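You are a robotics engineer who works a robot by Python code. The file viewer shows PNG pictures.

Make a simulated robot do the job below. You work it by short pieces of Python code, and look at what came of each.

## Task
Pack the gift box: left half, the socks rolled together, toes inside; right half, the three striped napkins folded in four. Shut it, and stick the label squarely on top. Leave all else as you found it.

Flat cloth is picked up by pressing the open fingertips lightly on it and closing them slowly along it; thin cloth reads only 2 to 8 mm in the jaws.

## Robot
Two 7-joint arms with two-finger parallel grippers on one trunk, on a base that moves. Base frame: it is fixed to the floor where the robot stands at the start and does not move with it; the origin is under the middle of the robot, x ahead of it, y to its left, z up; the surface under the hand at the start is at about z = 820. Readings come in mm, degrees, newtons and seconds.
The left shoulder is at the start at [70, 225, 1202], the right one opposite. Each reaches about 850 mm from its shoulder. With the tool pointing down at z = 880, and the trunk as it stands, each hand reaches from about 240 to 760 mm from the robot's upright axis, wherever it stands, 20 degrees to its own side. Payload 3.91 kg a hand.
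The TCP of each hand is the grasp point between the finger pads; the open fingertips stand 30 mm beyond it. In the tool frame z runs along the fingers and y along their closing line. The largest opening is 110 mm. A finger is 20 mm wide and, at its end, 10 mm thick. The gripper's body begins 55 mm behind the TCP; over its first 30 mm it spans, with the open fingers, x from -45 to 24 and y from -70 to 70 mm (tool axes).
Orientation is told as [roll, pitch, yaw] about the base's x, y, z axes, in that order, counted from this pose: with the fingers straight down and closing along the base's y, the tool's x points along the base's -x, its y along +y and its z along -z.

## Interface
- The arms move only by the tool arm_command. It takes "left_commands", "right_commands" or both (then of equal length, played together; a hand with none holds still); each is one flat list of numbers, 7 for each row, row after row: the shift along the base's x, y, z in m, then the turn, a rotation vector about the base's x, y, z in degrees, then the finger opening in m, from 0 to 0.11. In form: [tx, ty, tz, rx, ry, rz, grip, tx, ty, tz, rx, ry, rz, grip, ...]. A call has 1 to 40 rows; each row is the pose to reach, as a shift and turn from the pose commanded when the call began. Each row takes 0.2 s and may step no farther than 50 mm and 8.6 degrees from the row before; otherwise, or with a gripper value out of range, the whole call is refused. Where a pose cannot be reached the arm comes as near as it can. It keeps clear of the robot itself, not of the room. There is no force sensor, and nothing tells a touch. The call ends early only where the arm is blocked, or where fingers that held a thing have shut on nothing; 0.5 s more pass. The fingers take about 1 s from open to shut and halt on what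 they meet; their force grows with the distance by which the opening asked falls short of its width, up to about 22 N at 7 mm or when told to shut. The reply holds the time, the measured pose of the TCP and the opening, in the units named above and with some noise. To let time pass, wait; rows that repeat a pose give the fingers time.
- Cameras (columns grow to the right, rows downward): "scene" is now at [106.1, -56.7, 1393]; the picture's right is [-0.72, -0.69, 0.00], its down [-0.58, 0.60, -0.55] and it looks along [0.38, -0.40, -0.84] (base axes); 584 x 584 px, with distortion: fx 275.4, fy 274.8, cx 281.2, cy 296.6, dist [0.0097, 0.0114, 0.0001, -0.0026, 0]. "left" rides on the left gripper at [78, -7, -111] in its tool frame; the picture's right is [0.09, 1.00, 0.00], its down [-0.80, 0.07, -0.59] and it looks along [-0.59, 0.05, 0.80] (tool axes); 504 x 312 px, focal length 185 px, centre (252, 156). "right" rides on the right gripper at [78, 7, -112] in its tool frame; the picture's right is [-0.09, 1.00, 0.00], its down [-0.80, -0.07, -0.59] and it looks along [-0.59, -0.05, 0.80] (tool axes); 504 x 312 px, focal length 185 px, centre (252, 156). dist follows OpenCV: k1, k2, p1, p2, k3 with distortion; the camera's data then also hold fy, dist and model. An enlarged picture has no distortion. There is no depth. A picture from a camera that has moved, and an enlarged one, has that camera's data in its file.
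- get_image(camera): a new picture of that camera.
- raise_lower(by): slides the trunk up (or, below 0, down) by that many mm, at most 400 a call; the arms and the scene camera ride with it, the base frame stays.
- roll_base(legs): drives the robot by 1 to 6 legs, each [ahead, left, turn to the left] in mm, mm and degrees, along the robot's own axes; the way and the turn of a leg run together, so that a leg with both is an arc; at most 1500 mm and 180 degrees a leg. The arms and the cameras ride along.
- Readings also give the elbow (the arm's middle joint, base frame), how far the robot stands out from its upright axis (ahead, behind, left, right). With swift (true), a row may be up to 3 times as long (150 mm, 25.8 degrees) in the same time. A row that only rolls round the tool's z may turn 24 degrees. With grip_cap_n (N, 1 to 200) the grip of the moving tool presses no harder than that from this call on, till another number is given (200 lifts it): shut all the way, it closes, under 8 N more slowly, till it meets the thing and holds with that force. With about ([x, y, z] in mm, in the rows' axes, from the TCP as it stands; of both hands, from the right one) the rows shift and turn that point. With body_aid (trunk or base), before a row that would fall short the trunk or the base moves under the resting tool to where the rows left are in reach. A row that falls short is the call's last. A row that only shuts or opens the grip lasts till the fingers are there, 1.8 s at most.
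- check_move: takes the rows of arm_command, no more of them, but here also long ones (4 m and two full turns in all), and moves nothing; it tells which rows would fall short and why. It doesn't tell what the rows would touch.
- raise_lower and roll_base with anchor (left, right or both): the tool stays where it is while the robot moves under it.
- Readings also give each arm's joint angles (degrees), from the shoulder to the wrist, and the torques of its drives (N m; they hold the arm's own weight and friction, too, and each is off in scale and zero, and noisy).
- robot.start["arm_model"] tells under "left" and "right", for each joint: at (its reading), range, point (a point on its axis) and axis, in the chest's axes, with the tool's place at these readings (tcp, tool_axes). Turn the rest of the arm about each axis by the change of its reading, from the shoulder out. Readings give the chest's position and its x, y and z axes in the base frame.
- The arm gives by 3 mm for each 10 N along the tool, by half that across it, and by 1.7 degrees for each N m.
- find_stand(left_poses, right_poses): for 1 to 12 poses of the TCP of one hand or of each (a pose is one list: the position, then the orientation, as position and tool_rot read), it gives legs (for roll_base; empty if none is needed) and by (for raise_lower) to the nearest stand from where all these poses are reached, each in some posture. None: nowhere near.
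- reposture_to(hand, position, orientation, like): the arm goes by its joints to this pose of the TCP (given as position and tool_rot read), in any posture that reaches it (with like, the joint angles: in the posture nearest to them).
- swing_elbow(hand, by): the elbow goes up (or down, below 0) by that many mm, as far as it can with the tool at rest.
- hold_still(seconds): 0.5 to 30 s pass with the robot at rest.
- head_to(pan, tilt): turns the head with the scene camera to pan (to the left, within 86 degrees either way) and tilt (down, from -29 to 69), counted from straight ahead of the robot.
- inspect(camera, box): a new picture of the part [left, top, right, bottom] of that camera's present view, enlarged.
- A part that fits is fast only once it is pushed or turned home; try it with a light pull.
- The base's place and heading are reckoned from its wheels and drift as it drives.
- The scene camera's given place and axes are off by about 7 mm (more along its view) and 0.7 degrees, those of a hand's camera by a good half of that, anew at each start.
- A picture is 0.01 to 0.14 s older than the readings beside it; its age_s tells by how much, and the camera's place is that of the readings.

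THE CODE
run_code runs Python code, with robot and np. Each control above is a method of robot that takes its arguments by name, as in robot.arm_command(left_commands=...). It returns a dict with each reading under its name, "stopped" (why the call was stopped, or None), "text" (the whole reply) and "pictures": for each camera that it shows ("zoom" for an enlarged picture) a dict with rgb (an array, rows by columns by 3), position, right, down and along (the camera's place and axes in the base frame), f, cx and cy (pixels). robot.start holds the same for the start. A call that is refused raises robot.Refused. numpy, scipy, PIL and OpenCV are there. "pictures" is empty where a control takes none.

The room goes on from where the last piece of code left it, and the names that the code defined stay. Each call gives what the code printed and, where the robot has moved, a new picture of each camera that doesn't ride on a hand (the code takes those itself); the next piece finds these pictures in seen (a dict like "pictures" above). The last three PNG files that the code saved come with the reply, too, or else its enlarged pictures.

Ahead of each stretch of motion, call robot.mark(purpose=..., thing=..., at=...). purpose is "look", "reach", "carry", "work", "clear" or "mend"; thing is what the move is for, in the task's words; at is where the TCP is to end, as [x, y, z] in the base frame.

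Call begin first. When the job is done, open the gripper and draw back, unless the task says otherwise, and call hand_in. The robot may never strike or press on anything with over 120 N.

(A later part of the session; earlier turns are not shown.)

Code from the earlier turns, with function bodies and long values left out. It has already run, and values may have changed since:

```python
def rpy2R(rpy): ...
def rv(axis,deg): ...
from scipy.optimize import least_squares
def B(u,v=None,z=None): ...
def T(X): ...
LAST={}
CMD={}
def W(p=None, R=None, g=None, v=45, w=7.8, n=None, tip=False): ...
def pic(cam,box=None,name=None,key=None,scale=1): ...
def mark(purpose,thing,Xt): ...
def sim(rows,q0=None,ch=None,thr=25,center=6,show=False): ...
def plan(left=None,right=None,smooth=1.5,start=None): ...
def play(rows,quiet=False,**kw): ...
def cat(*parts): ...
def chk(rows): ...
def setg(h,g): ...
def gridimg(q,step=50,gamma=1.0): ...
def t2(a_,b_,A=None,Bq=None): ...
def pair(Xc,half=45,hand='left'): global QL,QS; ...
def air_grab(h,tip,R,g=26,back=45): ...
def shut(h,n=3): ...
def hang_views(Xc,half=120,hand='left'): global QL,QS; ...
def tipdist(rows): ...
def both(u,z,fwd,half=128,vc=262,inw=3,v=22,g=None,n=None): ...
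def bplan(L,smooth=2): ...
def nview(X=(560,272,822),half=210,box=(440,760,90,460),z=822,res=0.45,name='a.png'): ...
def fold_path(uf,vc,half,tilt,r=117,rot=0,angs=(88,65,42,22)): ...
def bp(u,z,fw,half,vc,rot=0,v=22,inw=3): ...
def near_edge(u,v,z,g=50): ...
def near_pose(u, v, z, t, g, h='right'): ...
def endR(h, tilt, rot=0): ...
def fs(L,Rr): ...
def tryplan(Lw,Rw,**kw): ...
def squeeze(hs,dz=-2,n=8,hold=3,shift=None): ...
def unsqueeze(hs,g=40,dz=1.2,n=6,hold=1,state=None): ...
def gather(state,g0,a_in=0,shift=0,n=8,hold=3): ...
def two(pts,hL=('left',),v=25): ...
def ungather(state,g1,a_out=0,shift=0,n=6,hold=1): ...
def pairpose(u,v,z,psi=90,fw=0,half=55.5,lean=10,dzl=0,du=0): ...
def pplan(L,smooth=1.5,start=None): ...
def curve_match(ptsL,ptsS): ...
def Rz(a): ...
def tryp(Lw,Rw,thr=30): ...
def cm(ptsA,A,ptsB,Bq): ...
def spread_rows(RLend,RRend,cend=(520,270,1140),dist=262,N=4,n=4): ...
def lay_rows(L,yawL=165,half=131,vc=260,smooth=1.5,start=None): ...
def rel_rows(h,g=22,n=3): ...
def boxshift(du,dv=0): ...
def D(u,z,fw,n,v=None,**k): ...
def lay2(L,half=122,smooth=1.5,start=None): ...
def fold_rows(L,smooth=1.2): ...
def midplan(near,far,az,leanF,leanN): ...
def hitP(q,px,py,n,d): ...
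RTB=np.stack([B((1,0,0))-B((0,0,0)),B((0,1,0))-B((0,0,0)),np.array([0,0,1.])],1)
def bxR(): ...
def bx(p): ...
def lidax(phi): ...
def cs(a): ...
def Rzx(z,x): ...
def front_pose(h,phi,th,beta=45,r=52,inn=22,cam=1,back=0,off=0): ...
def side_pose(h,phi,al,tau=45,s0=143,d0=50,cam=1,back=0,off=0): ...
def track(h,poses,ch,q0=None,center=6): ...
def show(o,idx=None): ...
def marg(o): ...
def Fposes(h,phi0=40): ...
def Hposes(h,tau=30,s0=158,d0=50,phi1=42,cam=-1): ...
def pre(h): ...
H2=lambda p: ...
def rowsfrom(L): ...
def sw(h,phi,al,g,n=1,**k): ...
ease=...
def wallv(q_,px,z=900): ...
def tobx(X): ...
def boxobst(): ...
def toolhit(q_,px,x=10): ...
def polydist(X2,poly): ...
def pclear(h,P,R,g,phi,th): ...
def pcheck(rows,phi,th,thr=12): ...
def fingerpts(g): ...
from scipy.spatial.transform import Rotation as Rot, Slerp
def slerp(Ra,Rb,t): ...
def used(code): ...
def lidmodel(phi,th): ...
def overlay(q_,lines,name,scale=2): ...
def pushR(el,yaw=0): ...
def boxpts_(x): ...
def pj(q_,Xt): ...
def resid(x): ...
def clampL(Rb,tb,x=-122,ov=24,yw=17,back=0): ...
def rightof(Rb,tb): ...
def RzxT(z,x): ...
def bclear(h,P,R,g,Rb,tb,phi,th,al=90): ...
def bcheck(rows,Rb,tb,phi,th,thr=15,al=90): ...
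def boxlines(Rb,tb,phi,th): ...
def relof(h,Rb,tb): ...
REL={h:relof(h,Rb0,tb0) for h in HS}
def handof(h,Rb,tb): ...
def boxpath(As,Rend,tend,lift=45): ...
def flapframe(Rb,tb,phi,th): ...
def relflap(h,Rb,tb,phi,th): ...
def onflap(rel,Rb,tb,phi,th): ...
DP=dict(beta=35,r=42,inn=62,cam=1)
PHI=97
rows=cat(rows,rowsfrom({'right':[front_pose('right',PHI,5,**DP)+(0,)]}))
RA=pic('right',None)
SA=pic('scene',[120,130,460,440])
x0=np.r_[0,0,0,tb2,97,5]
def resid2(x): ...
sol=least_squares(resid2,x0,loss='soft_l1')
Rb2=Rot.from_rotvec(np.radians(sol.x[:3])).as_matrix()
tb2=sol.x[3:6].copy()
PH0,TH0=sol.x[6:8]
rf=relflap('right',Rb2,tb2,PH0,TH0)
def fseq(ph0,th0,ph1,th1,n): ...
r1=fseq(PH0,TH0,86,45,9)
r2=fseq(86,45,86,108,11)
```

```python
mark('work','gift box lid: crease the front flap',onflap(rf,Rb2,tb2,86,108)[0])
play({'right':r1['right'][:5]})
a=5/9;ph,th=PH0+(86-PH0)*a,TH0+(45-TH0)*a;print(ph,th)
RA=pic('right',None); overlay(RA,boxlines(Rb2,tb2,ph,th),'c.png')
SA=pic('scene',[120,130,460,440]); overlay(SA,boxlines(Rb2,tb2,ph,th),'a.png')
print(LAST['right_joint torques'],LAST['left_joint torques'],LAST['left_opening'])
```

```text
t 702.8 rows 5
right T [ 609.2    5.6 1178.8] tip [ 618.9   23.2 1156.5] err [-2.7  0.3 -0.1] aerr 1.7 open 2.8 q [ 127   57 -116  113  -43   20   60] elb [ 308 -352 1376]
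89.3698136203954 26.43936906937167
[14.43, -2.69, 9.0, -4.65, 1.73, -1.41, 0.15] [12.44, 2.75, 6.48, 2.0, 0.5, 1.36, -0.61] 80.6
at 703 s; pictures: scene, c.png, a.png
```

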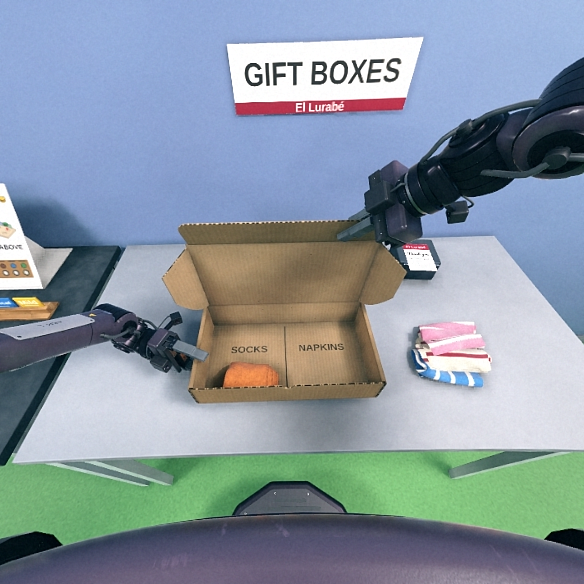

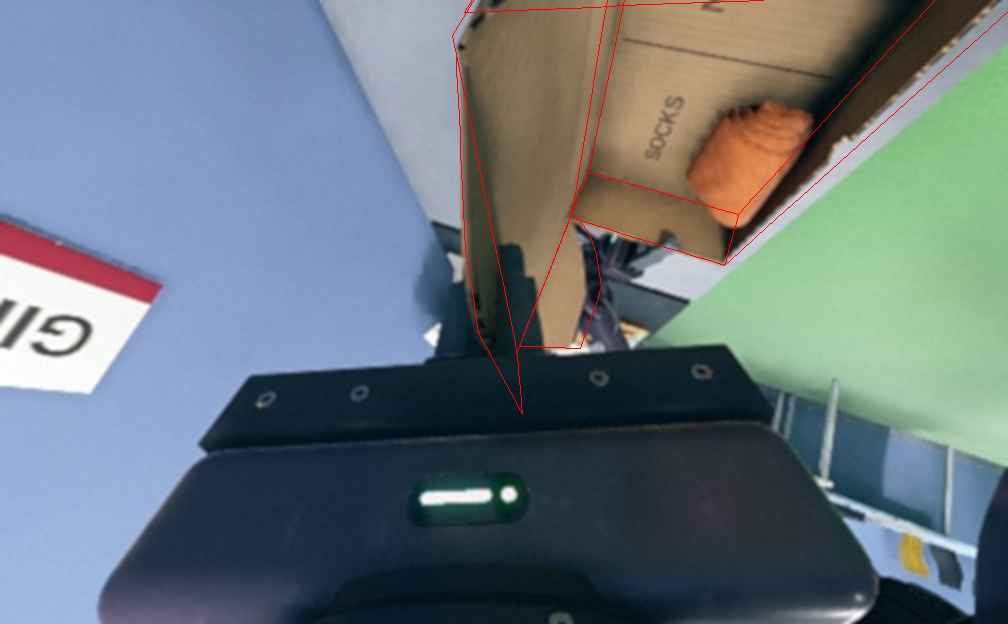

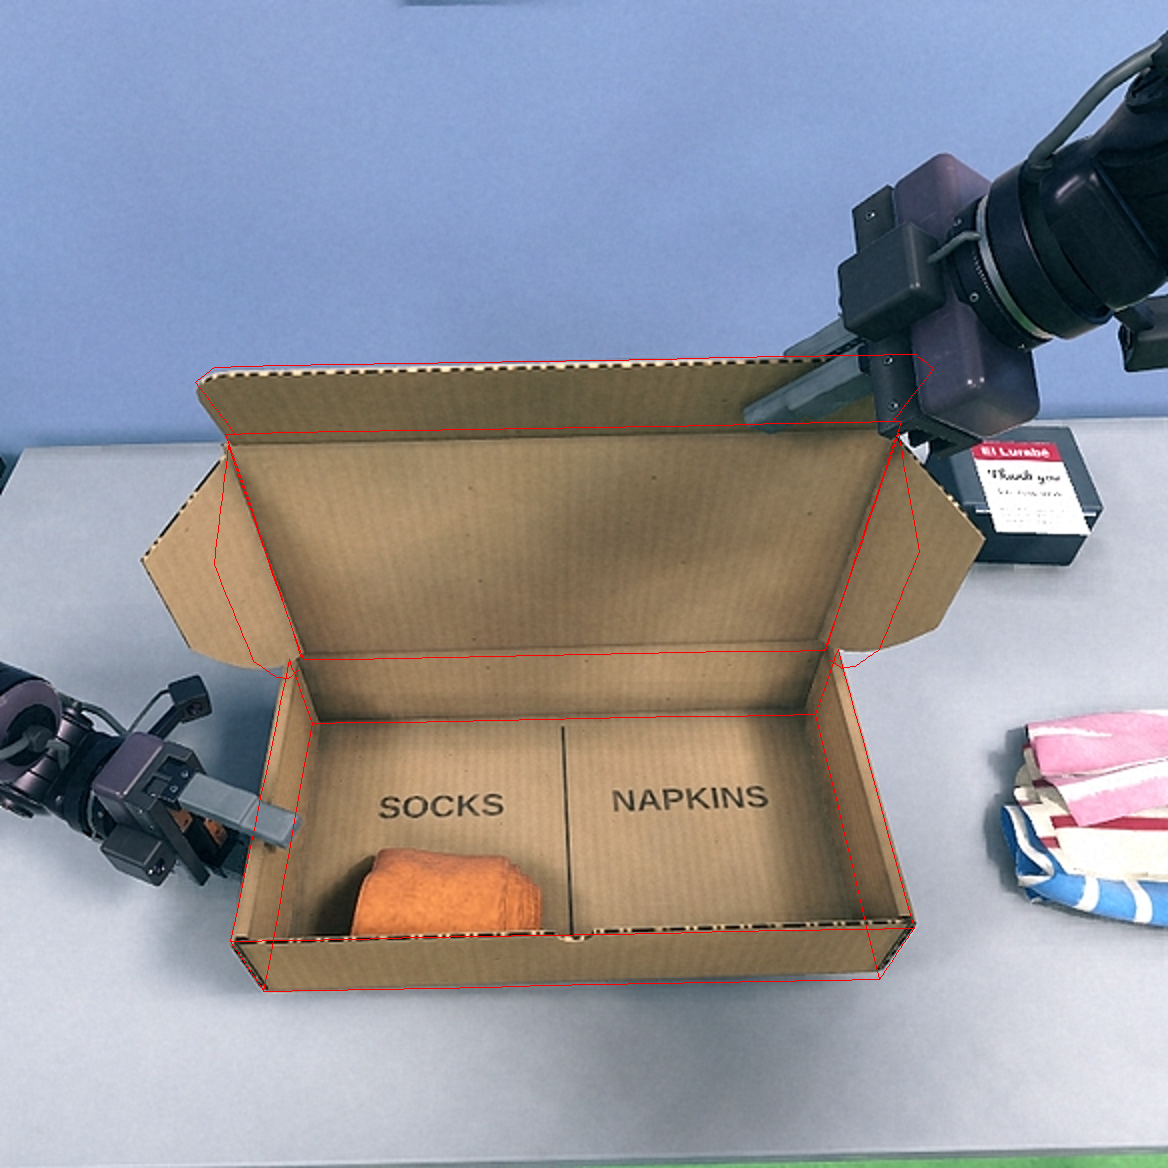

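```python
play({'right':r1['right'][5:]+r2['right'][:4]})
ph,th=86,45+63*4/11;print(ph,th)
RA=pic('right',None); overlay(RA,boxlines(Rb2,tb2,ph,th),'c.png')
SA=pic('scene',[120,130,460,440]); overlay(SA,boxlines(Rb2,tb2,ph,th),'a.png')
print(LAST['right_joint torques'],LAST['left_joint torques'],LAST['left_opening'])
print((RTB.T@np.degrees(Rot.from_matrix(rpy2R(LAST['right_tool_rot'])@CMD['right'][1].T).as_rotvec())).round(2))
```

```text
t 704.7 rows 8
right T [ 575.     4.2 1151.5] tip [ 597.5   22.1 1143.1] err [-1.4 -0.6 -1.7] aerr 1.4 open 2.5 q [ 109   78 -124  138   -1  -21   10] elb [ 235 -402 1291]
86 67.9090909090909
[11.42, -1.39, 8.18, 0.2, 2.52, -0.82, 0.11] [12.37, 3.99, 6.17, 2.13, 0.41, 1.33, -0.51] 80.6
[-0.59  0.86  1.01]
at 705 s; pictures: scene, c.png, a.png
```

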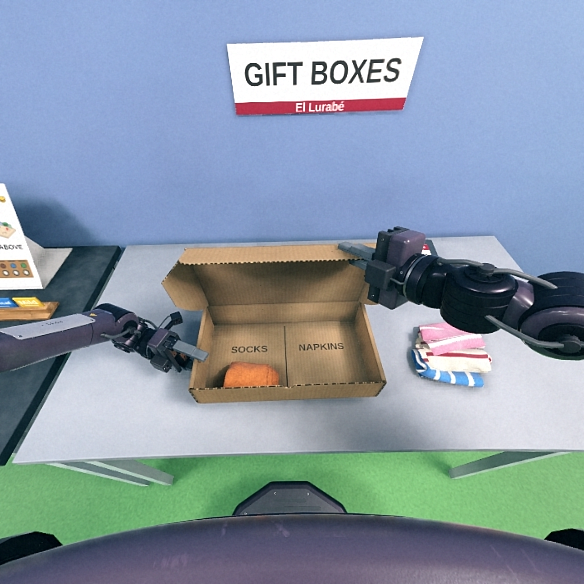

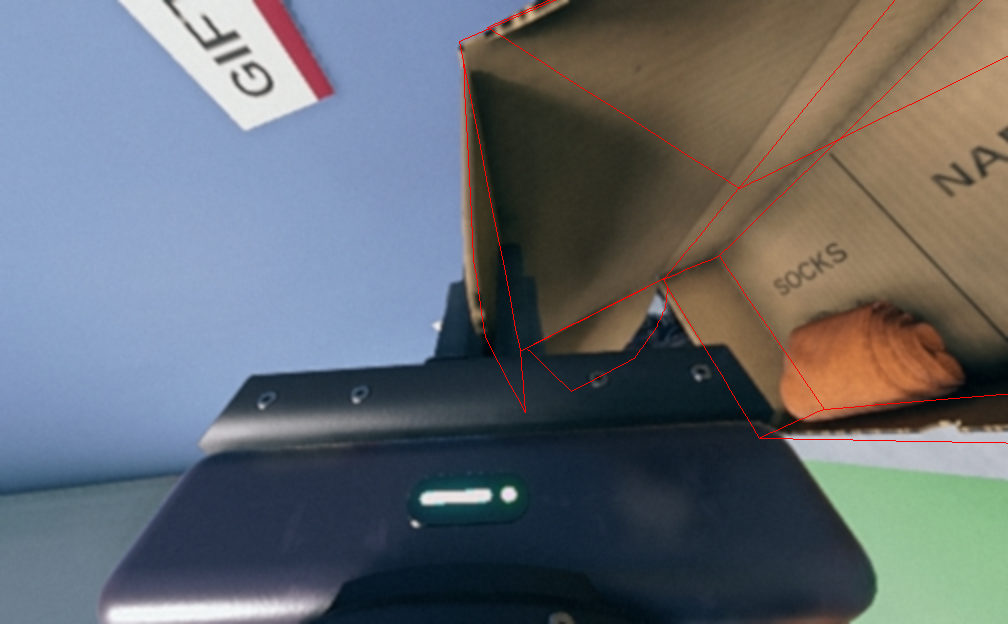

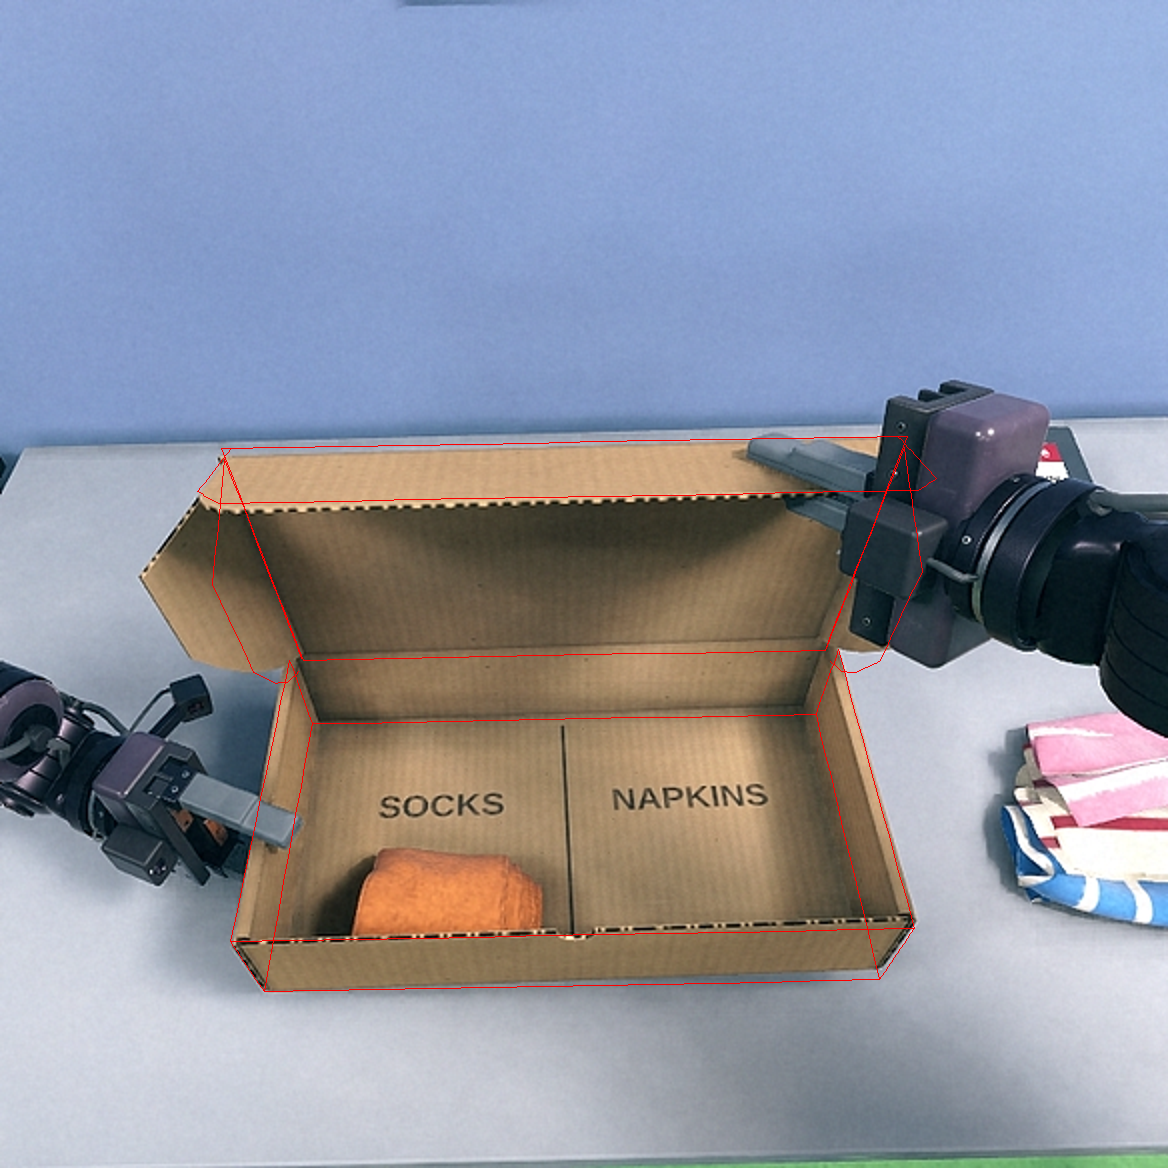

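```python
r2=fseq(86,67.9,92,110,7)
if chk(r2) is True: play(r2)
ph,th=92,110
RA=pic('right',None); overlay(RA,boxlines(Rb2,tb2,ph,th),'c.png')
SA=pic('scene',[120,130,460,440]); overlay(SA,boxlines(Rb2,tb2,ph,th),'a.png')
def derr(h): return (RTB.T@np.degrees(Rot.from_matrix(rpy2R(LAST[h+'_tool_rot'])@CMD[h][1].T).as_rotvec())).round(2)
print(derr('right'),derr('left'),LAST['left_opening'])
```

```text
t 706.7 rows 7
right T [ 594.2    5.  1123. ] tip [ 617.3   22.9 1129.8] err [-1.8 -0.3 -1.8] aerr 1.3 open 2.5 q [  77   63 -124  122   57   -5  -39] elb [ 302 -371 1229]
[-0.7   0.82  0.67] [0.67 0.05 0.12] 80.6
at 707 s; pictures: scene, c.png, a.png
```

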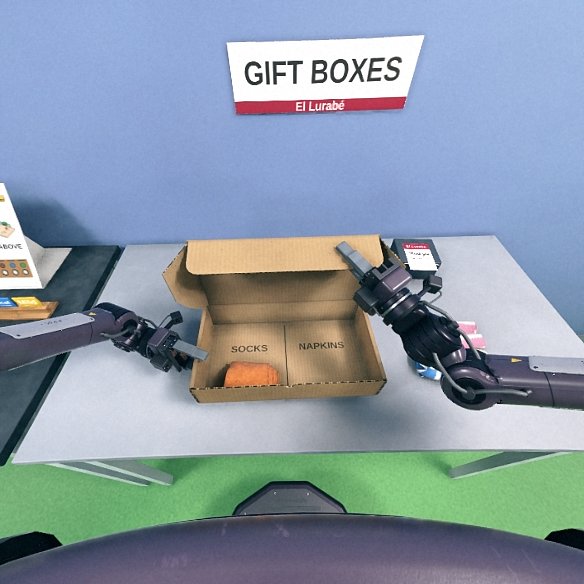

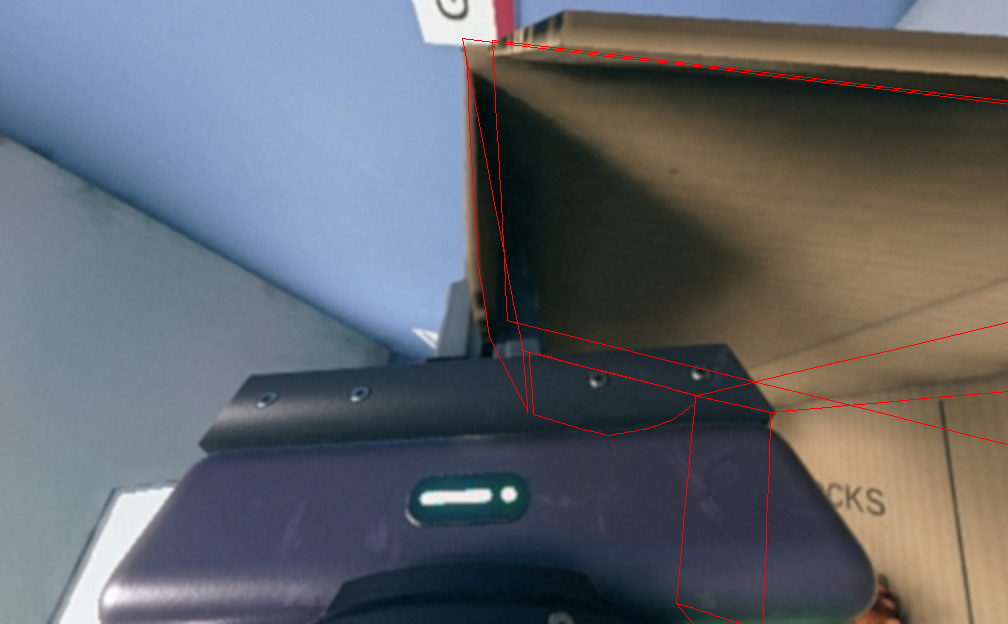

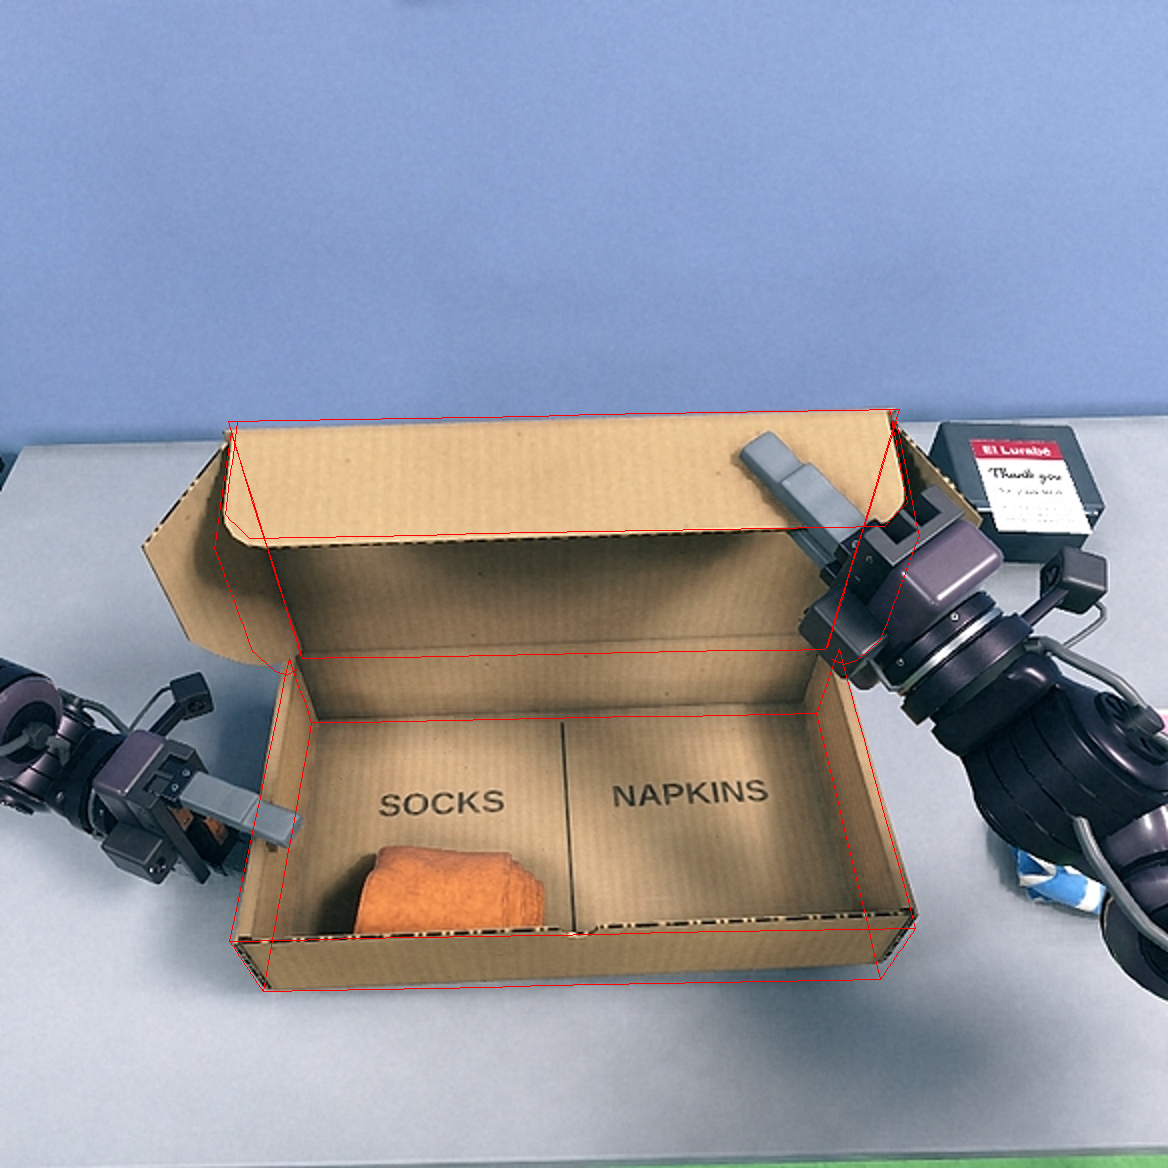

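```python
OBS=[(SA,'hL',(302,654)),(SA,'cR',(896,411)),(SA,'cL',(226,433)),(SA,'ftR',(916,912)),(SA,'ftL',(235,940)),(SA,'fbR',(880,962)),(SA,'fbL',(268,988))]
LINES=[(SA,'tR','tL',(300,544)),(SA,'tR','tL',(750,530)),(SA,'hR','hL',(750,636)),(SA,'bbR','bbL',(750,706)),(SA,'bbR','bbL',(400,716)),(RA,'hR','hL',(1000,287))]
sol=least_squares(resid2,np.r_[0,1,2,tb2,92,108],loss='soft_l1');print(sol.x.round(1),np.abs(sol.fun).round(1))
Rb2=Rot.from_rotvec(np.radians(sol.x[:3])).as_matrix();tb2=sol.x[3:6].copy();PH0,TH0=sol.x[6:8]
rf=relflap('right',Rb2,tb2,PH0,TH0);print(rf[0].round(1))
r1=fseq(PH0,TH0,112,78,8);r2=fseq(112,78,142,78,7)
o=sim(cat(r1,r2),thr=30)
if chk(cat(r1,r2)) is True:
    mark('mend','gift box lid: open it wide',onflap(rf,Rb2,tb2,142,78)[0])
    play(r1);print(derr('right'),derr('left'),LAST['left_opening'])
    SA=pic('scene',[120,130,460,440]); overlay(SA,boxlines(Rb2,tb2,112,78),'a.png')
```

```text
[  0.6   0.9   2.6 632.5 126.  938.8  89.1 106.9] [1.  1.6 1.1 0.2 1.4 1.2 0.5 1.1 0.9 1.5 0.1 0.  0.5 0.4 0.  0.1 3.3 1.1
 0.7 7.4 0.2 0.2 0.1]
[  43.3 -117.    -1.2]
right rows 15 ikerr 0.0 qmin [  76   32 -118   64  -53  -18  -33] qmax [ 94  71 -89 125  48  21  33] 
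   near {}
t 708.8 rows 8
right T [ 679.1    8.3 1145.8] tip [ 698.6   26.1 1131.5] err [-1.1 -0.5 -0.6] aerr 0.8 open 2.5 q [ 106   61 -109  113  -22   -6   32] elb [ 316 -364 1312]
[0.11 0.47 0.59] [0.89 0.61 0.22] 80.6
at 709 s; pictures: scene, a.png
```

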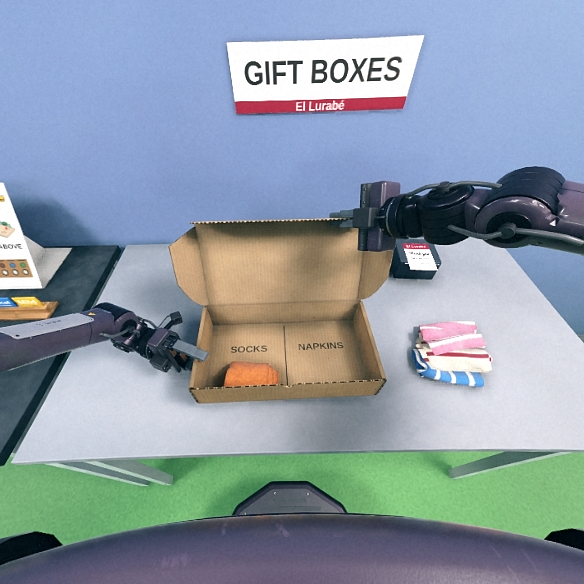

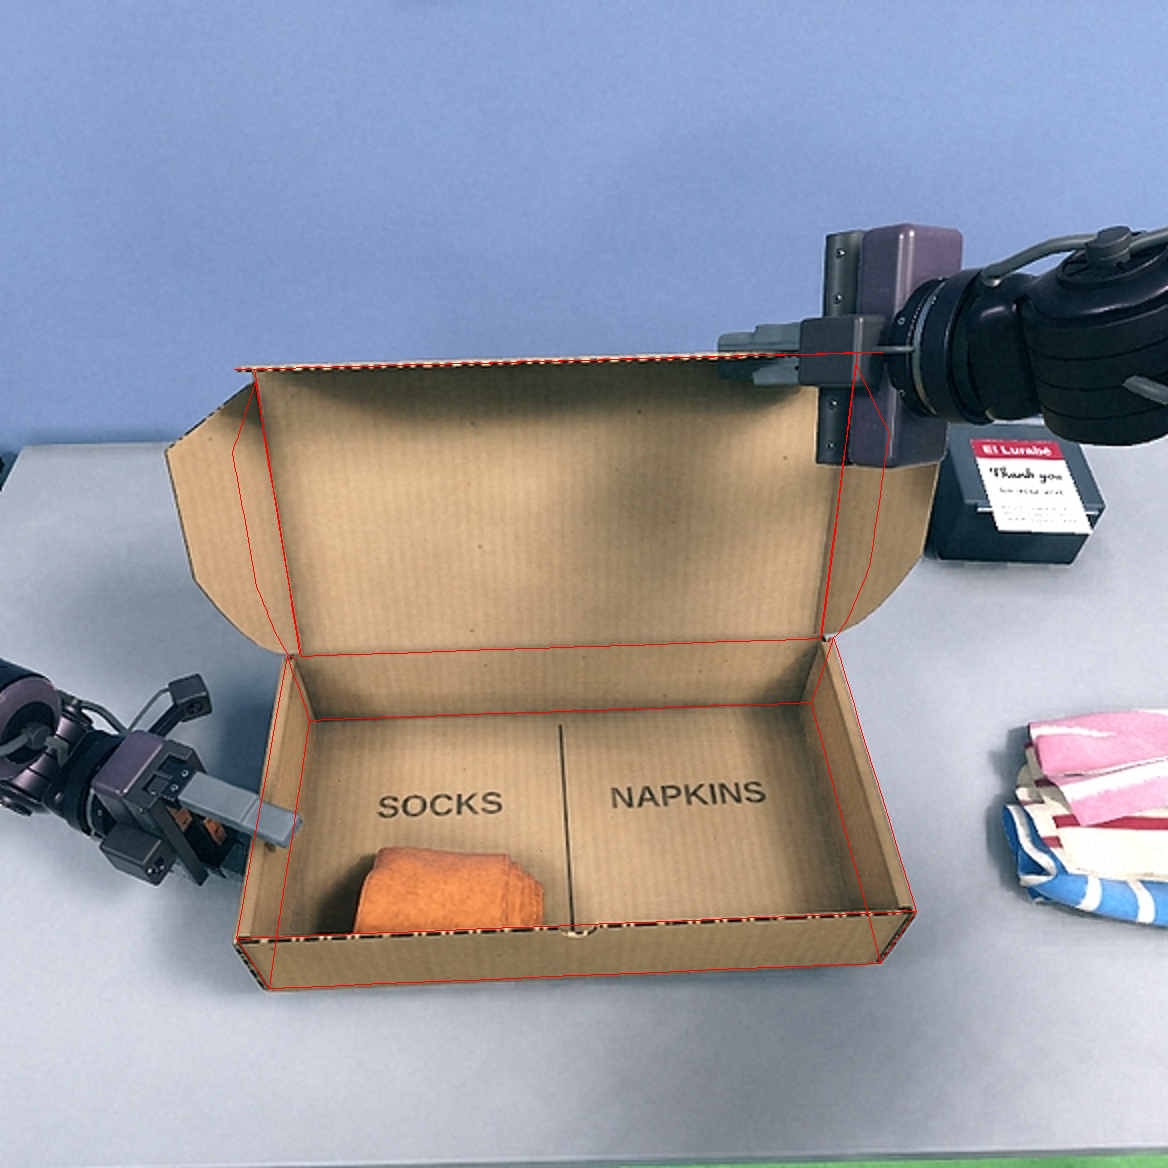

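```python
play(r2);print('142',derr('right'),derr('left'),LAST['left_opening'])
r3=fseq(142,78,116,76,6)
play(r3);print('116',derr('right'),derr('left'),LAST['left_opening'])
SA=pic('scene',[120,130,460,440]); overlay(SA,boxlines(Rb2,tb2,116,76),'a.png')
LB=pic('left',None); overlay(LB,boxlines(Rb2,tb2,116,76),'b.png')
```

```text
t 710.8 rows 7
right T [ 779.1   13.8 1098.1] tip [ 788.5   31.4 1075.7] err [0.3 0.1 0.9] aerr 1.0 open 2.5 q [ 103   33 -110   68  -39   28   42] elb [ 415 -256 1328]
142 [0.59 0.38 0.73] [1.16 1.8  0.01] 80.6
t 712.5 rows 6
right T [ 694.6    8.9 1143.4] tip [ 712.5   26.6 1127.1] err [-1.1 -0.6 -0.7] aerr 0.5 open 2.5 q [ 106   57 -108  108  -26   -1   36] elb [ 333 -352 1321]
116 [0.06 0.3  0.44] [0.85 0.52 0.32] 80.6
at 712 s; pictures: scene, a.png, b.png
```

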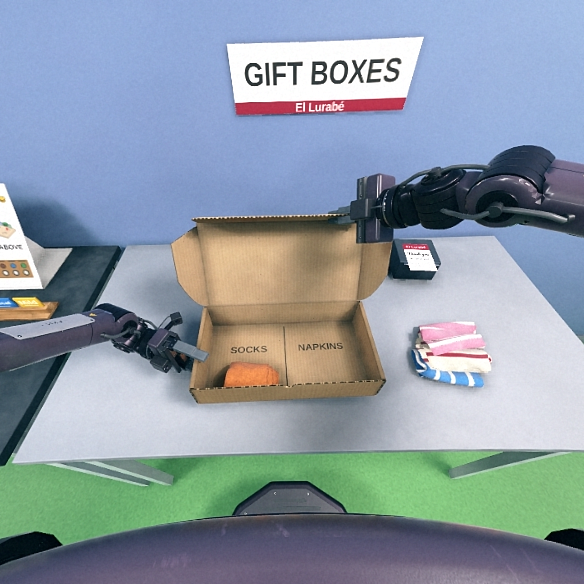

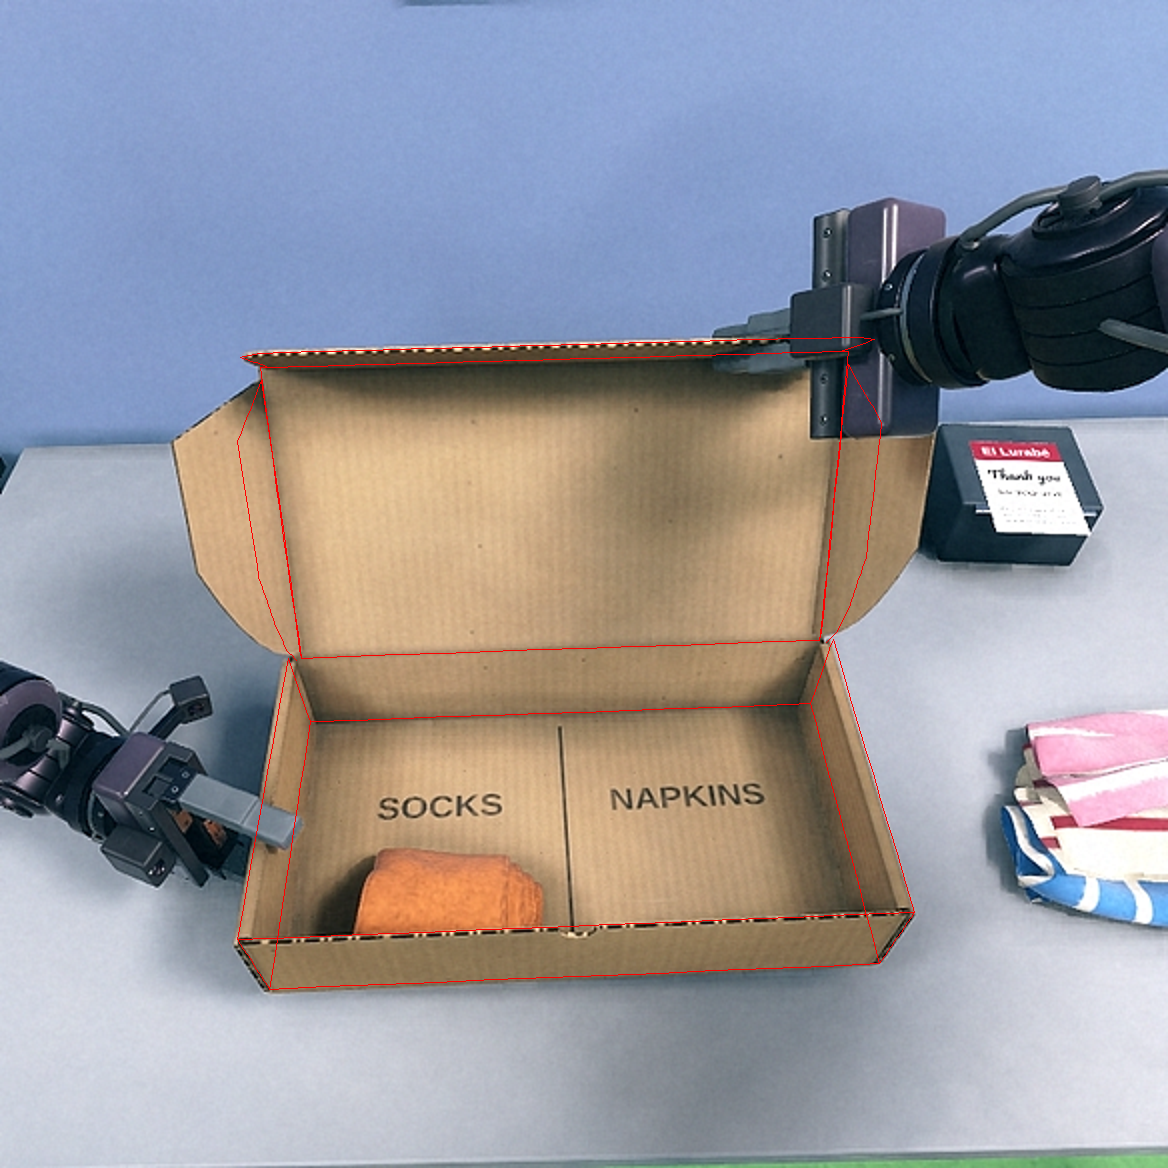

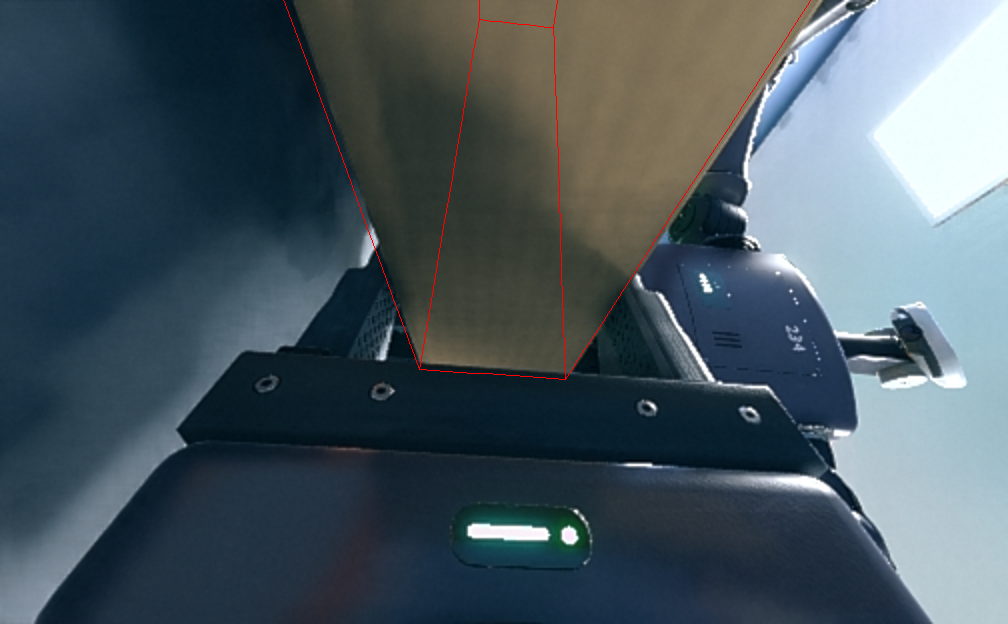

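```python
REL['left']=relof('left',Rb2,tb2)
def setpose(tilt,yaw=0.5,u=624,v=122,zr=820.6):
    Rb=rv((0,0,1),yaw)@rv((1,0,0),tilt); z=zr-(Rb@np.array([-100,-193,-81.]))[2]; return Rb,np.array([u,v,z])
for tilt in(3,3.5,4,4.5):
    Rb_,tb_=setpose(tilt); p,R=handof('left',Rb_,tb_)
    print(tilt,tb_.round(1),{k:round(v,1) for k,v in bclear('left',B(p),R,98,Rb_,tb_,105,74,56).items() if k[1]=='table'})
```

```text
3 [624.  122.  911.6] {('finger', 'table'): np.float64(-2.5), ('body', 'table'): np.float64(-6.6), ('wrist', 'table'): np.float64(14.6), ('cam', 'table'): np.float64(34.9)}
3.5 [624.  122.  913.2] {('finger', 'table'): np.float64(0.8), ('body', 'table'): np.float64(-2.9), ('wrist', 'table'): np.float64(19.5), ('cam', 'table'): np.float64(38.7)}
4 [624.  122.  914.9] {('finger', 'table'): np.float64(4.2), ('body', 'table'): np.float64(0.9), ('wrist', 'table'): np.float64(24.5), ('cam', 'table'): np.float64(42.5)}
4.5 [624.  122.  916.5] {('finger', 'table'): np.float64(7.5), ('body', 'table'): np.float64(4.6), ('wrist', 'table'): np.float64(29.4), ('cam', 'table'): np.float64(46.3)}
at 712 s; pictures: none, as the robot has not moved
```

```python
Rb3,tb3=setpose(4.5,zr=821.5)
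seq=[(slerp(Rb2,Rb3,a),tb2+(tb3-tb2)*a,116+(106-116)*a,76-2*a) for a in np.clip(ease(5),0,1)]
rows=rowsfrom({'left':[handof('left',R_,t_)+(66,) for R_,t_,p,th in seq],'right':[onflap(rf,R_,t_,p,th)+(0,) for R_,t_,p,th in seq]})
mark('mend','gift box: set it down',handof('left',Rb3,tb3)[0])
if chk(rows) is True: play(rows)
print(derr('right'),derr('left'))
SA=pic('scene',[120,130,460,440]); overlay(SA,boxlines(Rb3,tb3,106,74),'a.png')
LB=pic('left',None); overlay(LB,boxlines(Rb3,tb3,106,74),'b.png')
```

```text
t 714.6 rows 5
left T [495.3 319.  892.6] tip [483.1 291.7 890.4] err [-0.5 -0.7  0.7] aerr 0.7 open 80.6 q [  69   44 -120   62  -35   91  -80] elb [ 359  533 1185]
right T [ 643.6  -12.  1122.2] tip [ 664.6    5.7 1110.1] err [-0.2 -0.7 -0.4] aerr 0.3 open 2.5 q [ 100   70 -111  122  -12  -12   25] elb [ 278 -387 1289]
[-0.25  0.15  0.19] [0.58 0.3  0.07]
at 715 s; pictures: scene, a.png, b.png
```

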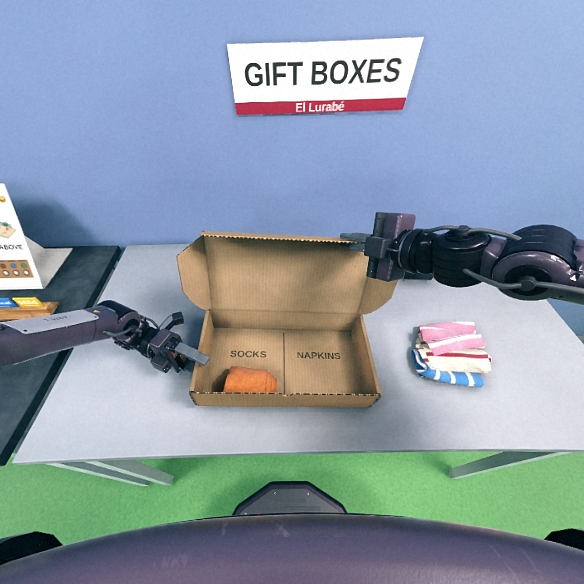

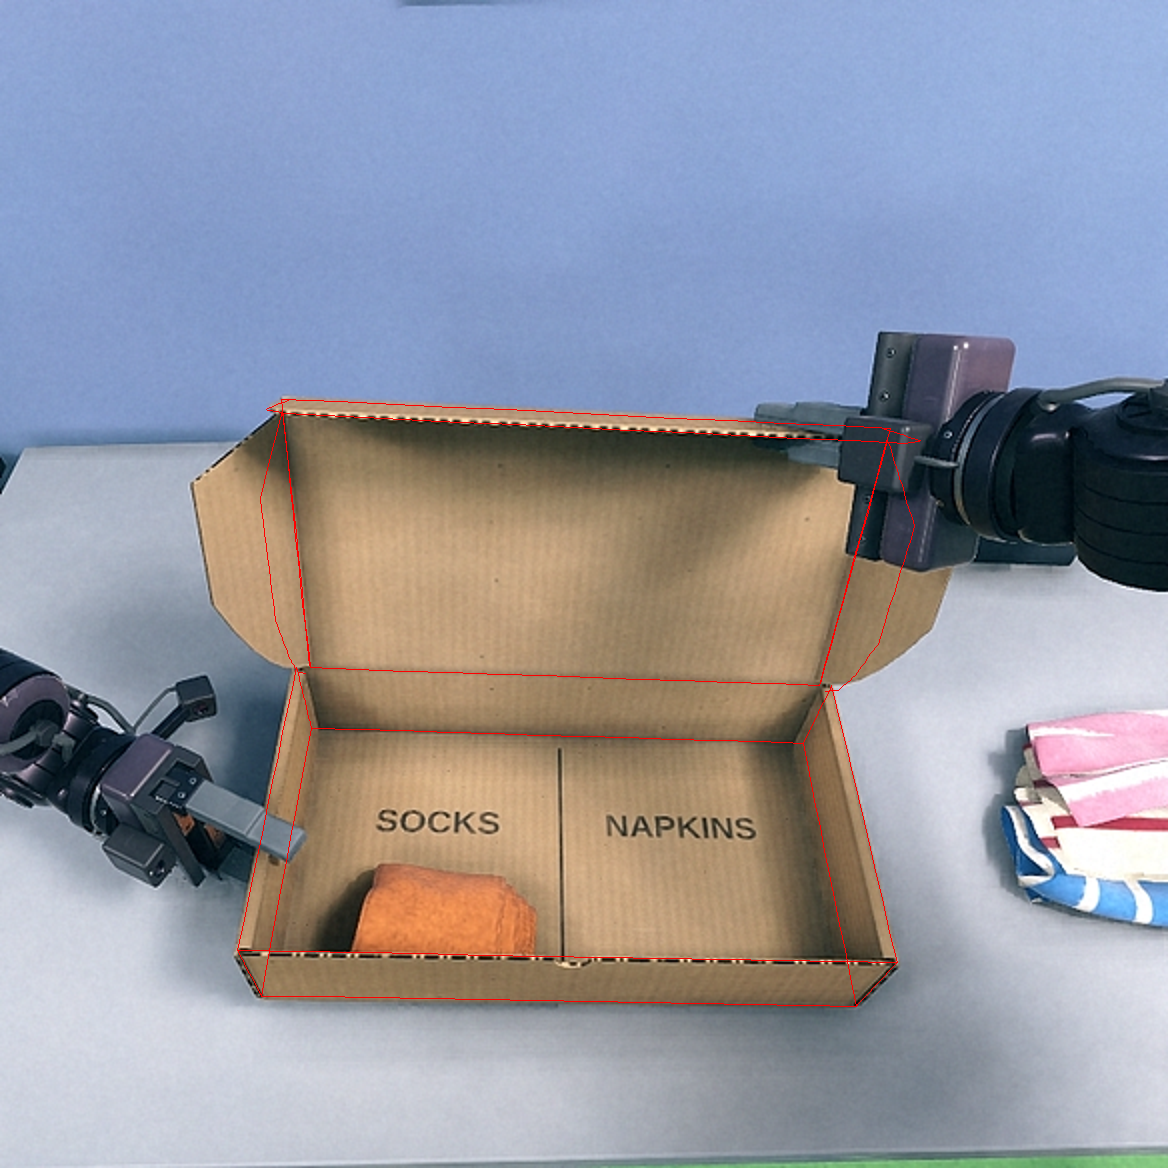

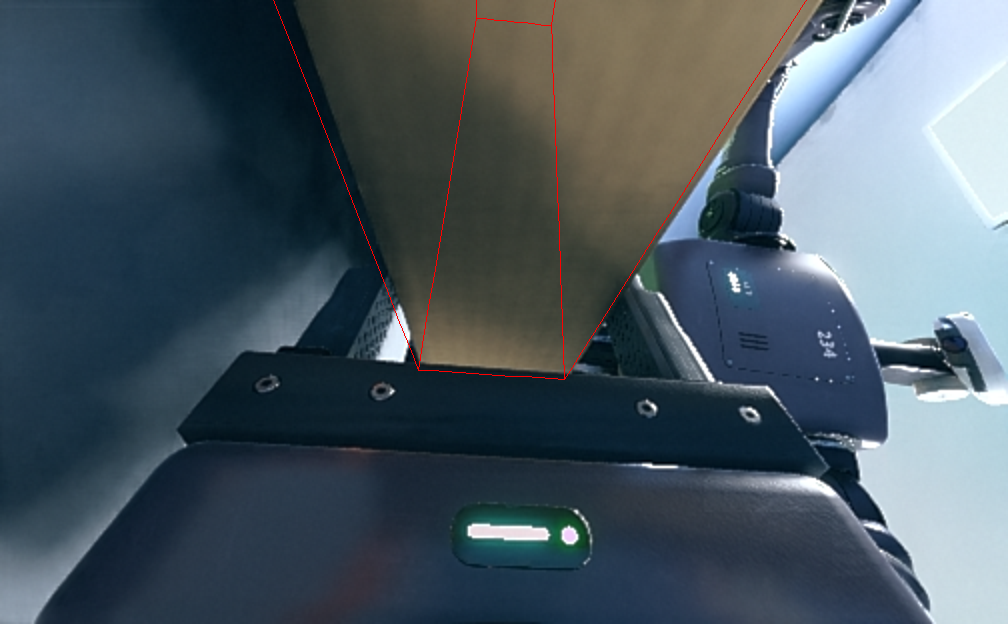

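```python
pL,RL=handof('left',Rb3,tb3); zL=RTB.T@RL[:,2]
play({'left':[(B(pL),RL,96)]})
play({'left':[(B(pL-zL*d),RL,96) for d in(12,32,55)]})
# pivot about the right bottom edge
edge=np.array([-100,-193,-81.]); E3=Rb3@edge+tb3
seq=[]
for a in np.clip(ease(4),0,1):
    R_=rv((0,0,1),0.5)@rv((1,0,0),4.5*(1-a)); seq.append((R_,E3+np.array([0,0,-1.5*a])-R_@edge))
play(rowsfrom({'right':[onflap(rf,R_,t_,106-3*(i+1)/4,74)+(0,) for i,(R_,t_) in enumerate(seq)]}))
Rb4,tb4=seq[-1];print(tb4,derr('right'))
SA=pic('scene',[120,130,460,440]); overlay(SA,boxlines(Rb4,tb4,103,74),'a.png')
LB=pic('left',None); overlay(LB,boxlines(Rb4,tb4,103,74),'b.png')
```

```text
t 715.4 rows 1
left T [495.5 318.5 892.8] tip [483.3 291.1 890.7] err [-0.3 -1.3  0.9] aerr 0.2 open 95.5 q [  69   43 -120   61  -34   91  -80] elb [ 359  533 1185]
t 716.5 rows 3
left T [518.  369.2 896.9] tip [505.8 341.9 894.8] err [-0.2 -0.6  1.2] aerr 0.2 open 95.5 q [  70   41 -127   50  -29  102  -78] elb [ 369  523 1186]
t 717.6 rows 4
right T [ 632.3   10.8 1117.2] tip [ 654.1   27.4 1104.8] err [ 0.  -1.2  0.5] aerr 0.4 open 2.5 q [ 101   67 -113  125  -11  -20   22] elb [ 294 -380 1295]
[623.94 128.95 901.  ] [-0.3   0.23 -0.22]
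at 718 s; pictures: scene, a.png, b.png
```

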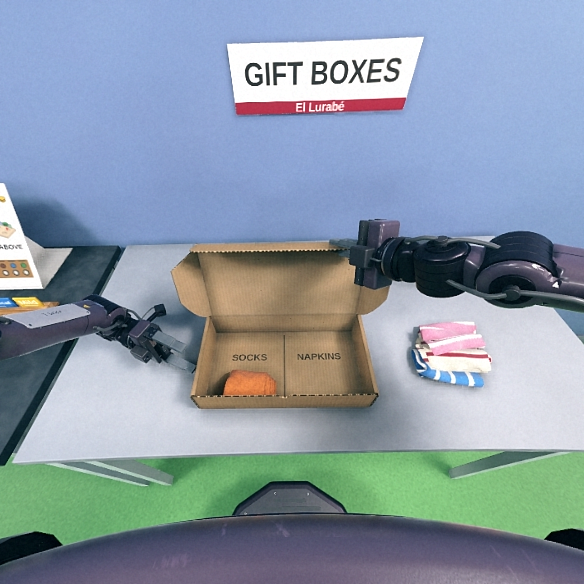

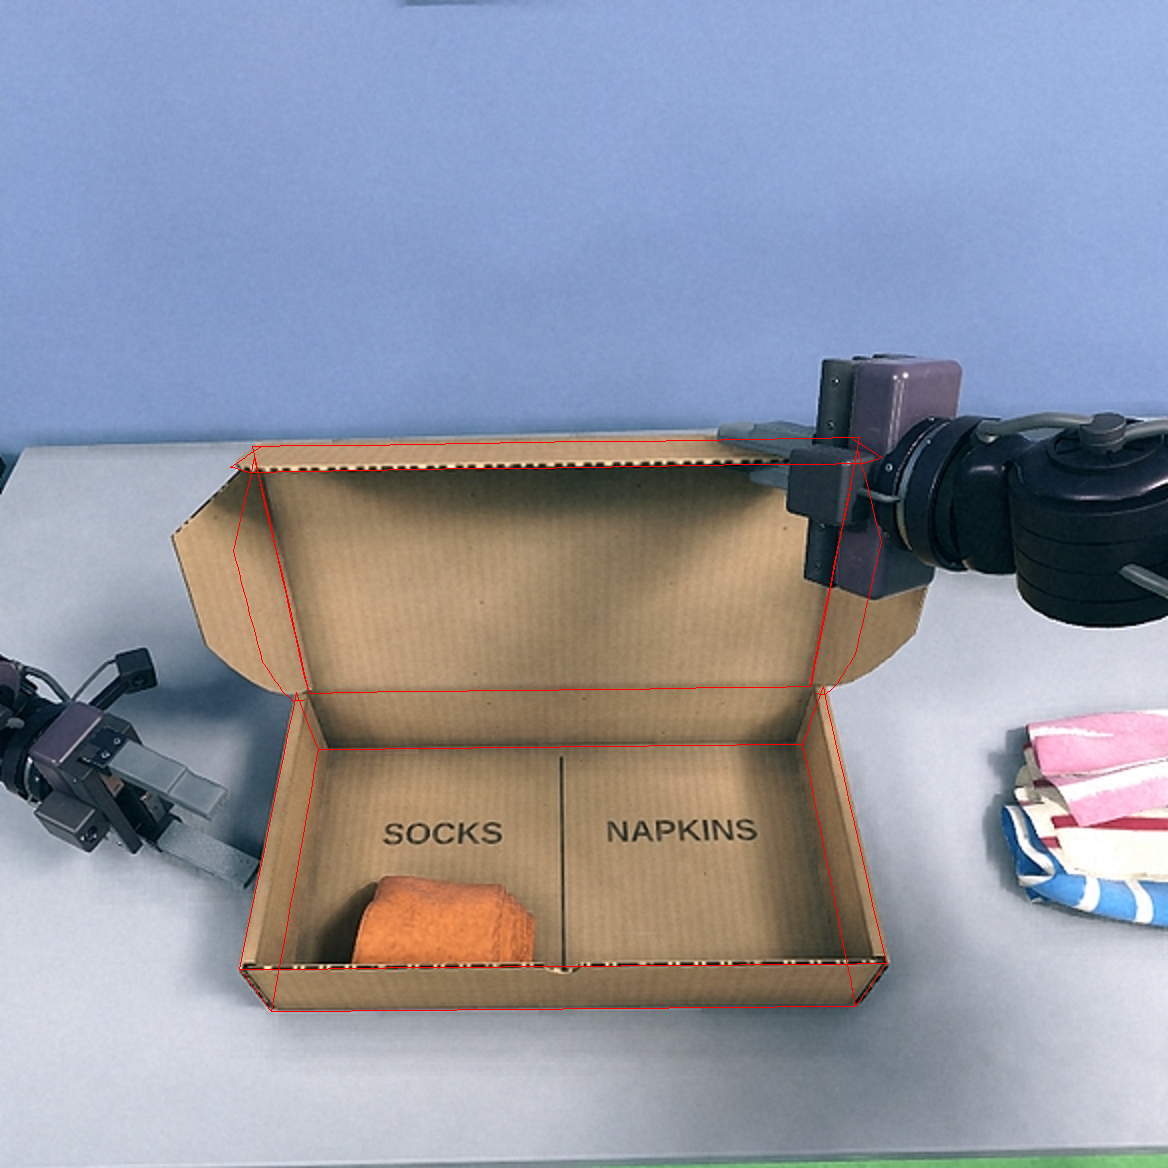

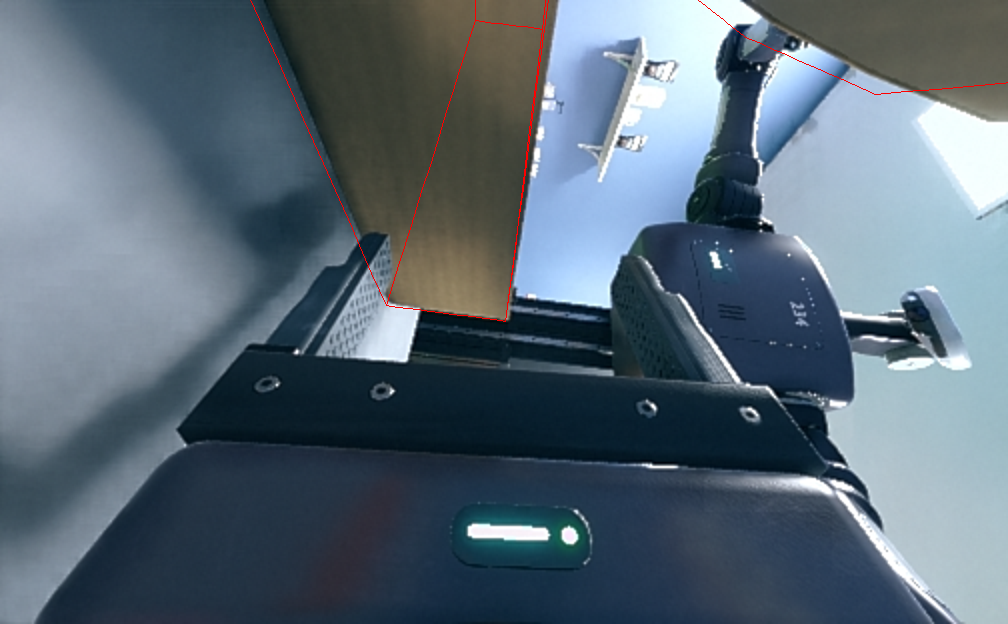

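```python
mark('clear','gift box lid',onflap(rf,Rb4,tb4,103,74)[0]+np.array([-80,-60,45]))
pR_,RR_=onflap(rf,Rb4,tb4,103,74); zR=RTB.T@RR_[:,2]
play({'right':[(B(pR_),RR_,g) for g in(46,)]})
SA=pic('scene',[120,130,460,440]); overlay(SA,boxlines(Rb4,tb4,103,74),'a.png')
RA=pic('right',None); overlay(RA,boxlines(Rb4,tb4,103,74),'b.png')
```

```text
t 718.5 rows 1
right T [ 632.4   11.1 1115.3] tip [ 654.1   27.6 1103. ] err [ 0.  -1.  -1.4] aerr 0.4 open 45.9 q [ 101   67 -113  125  -10  -20   22] elb [ 294 -380 1294]
at 718 s; pictures: scene, a.png, b.png
```

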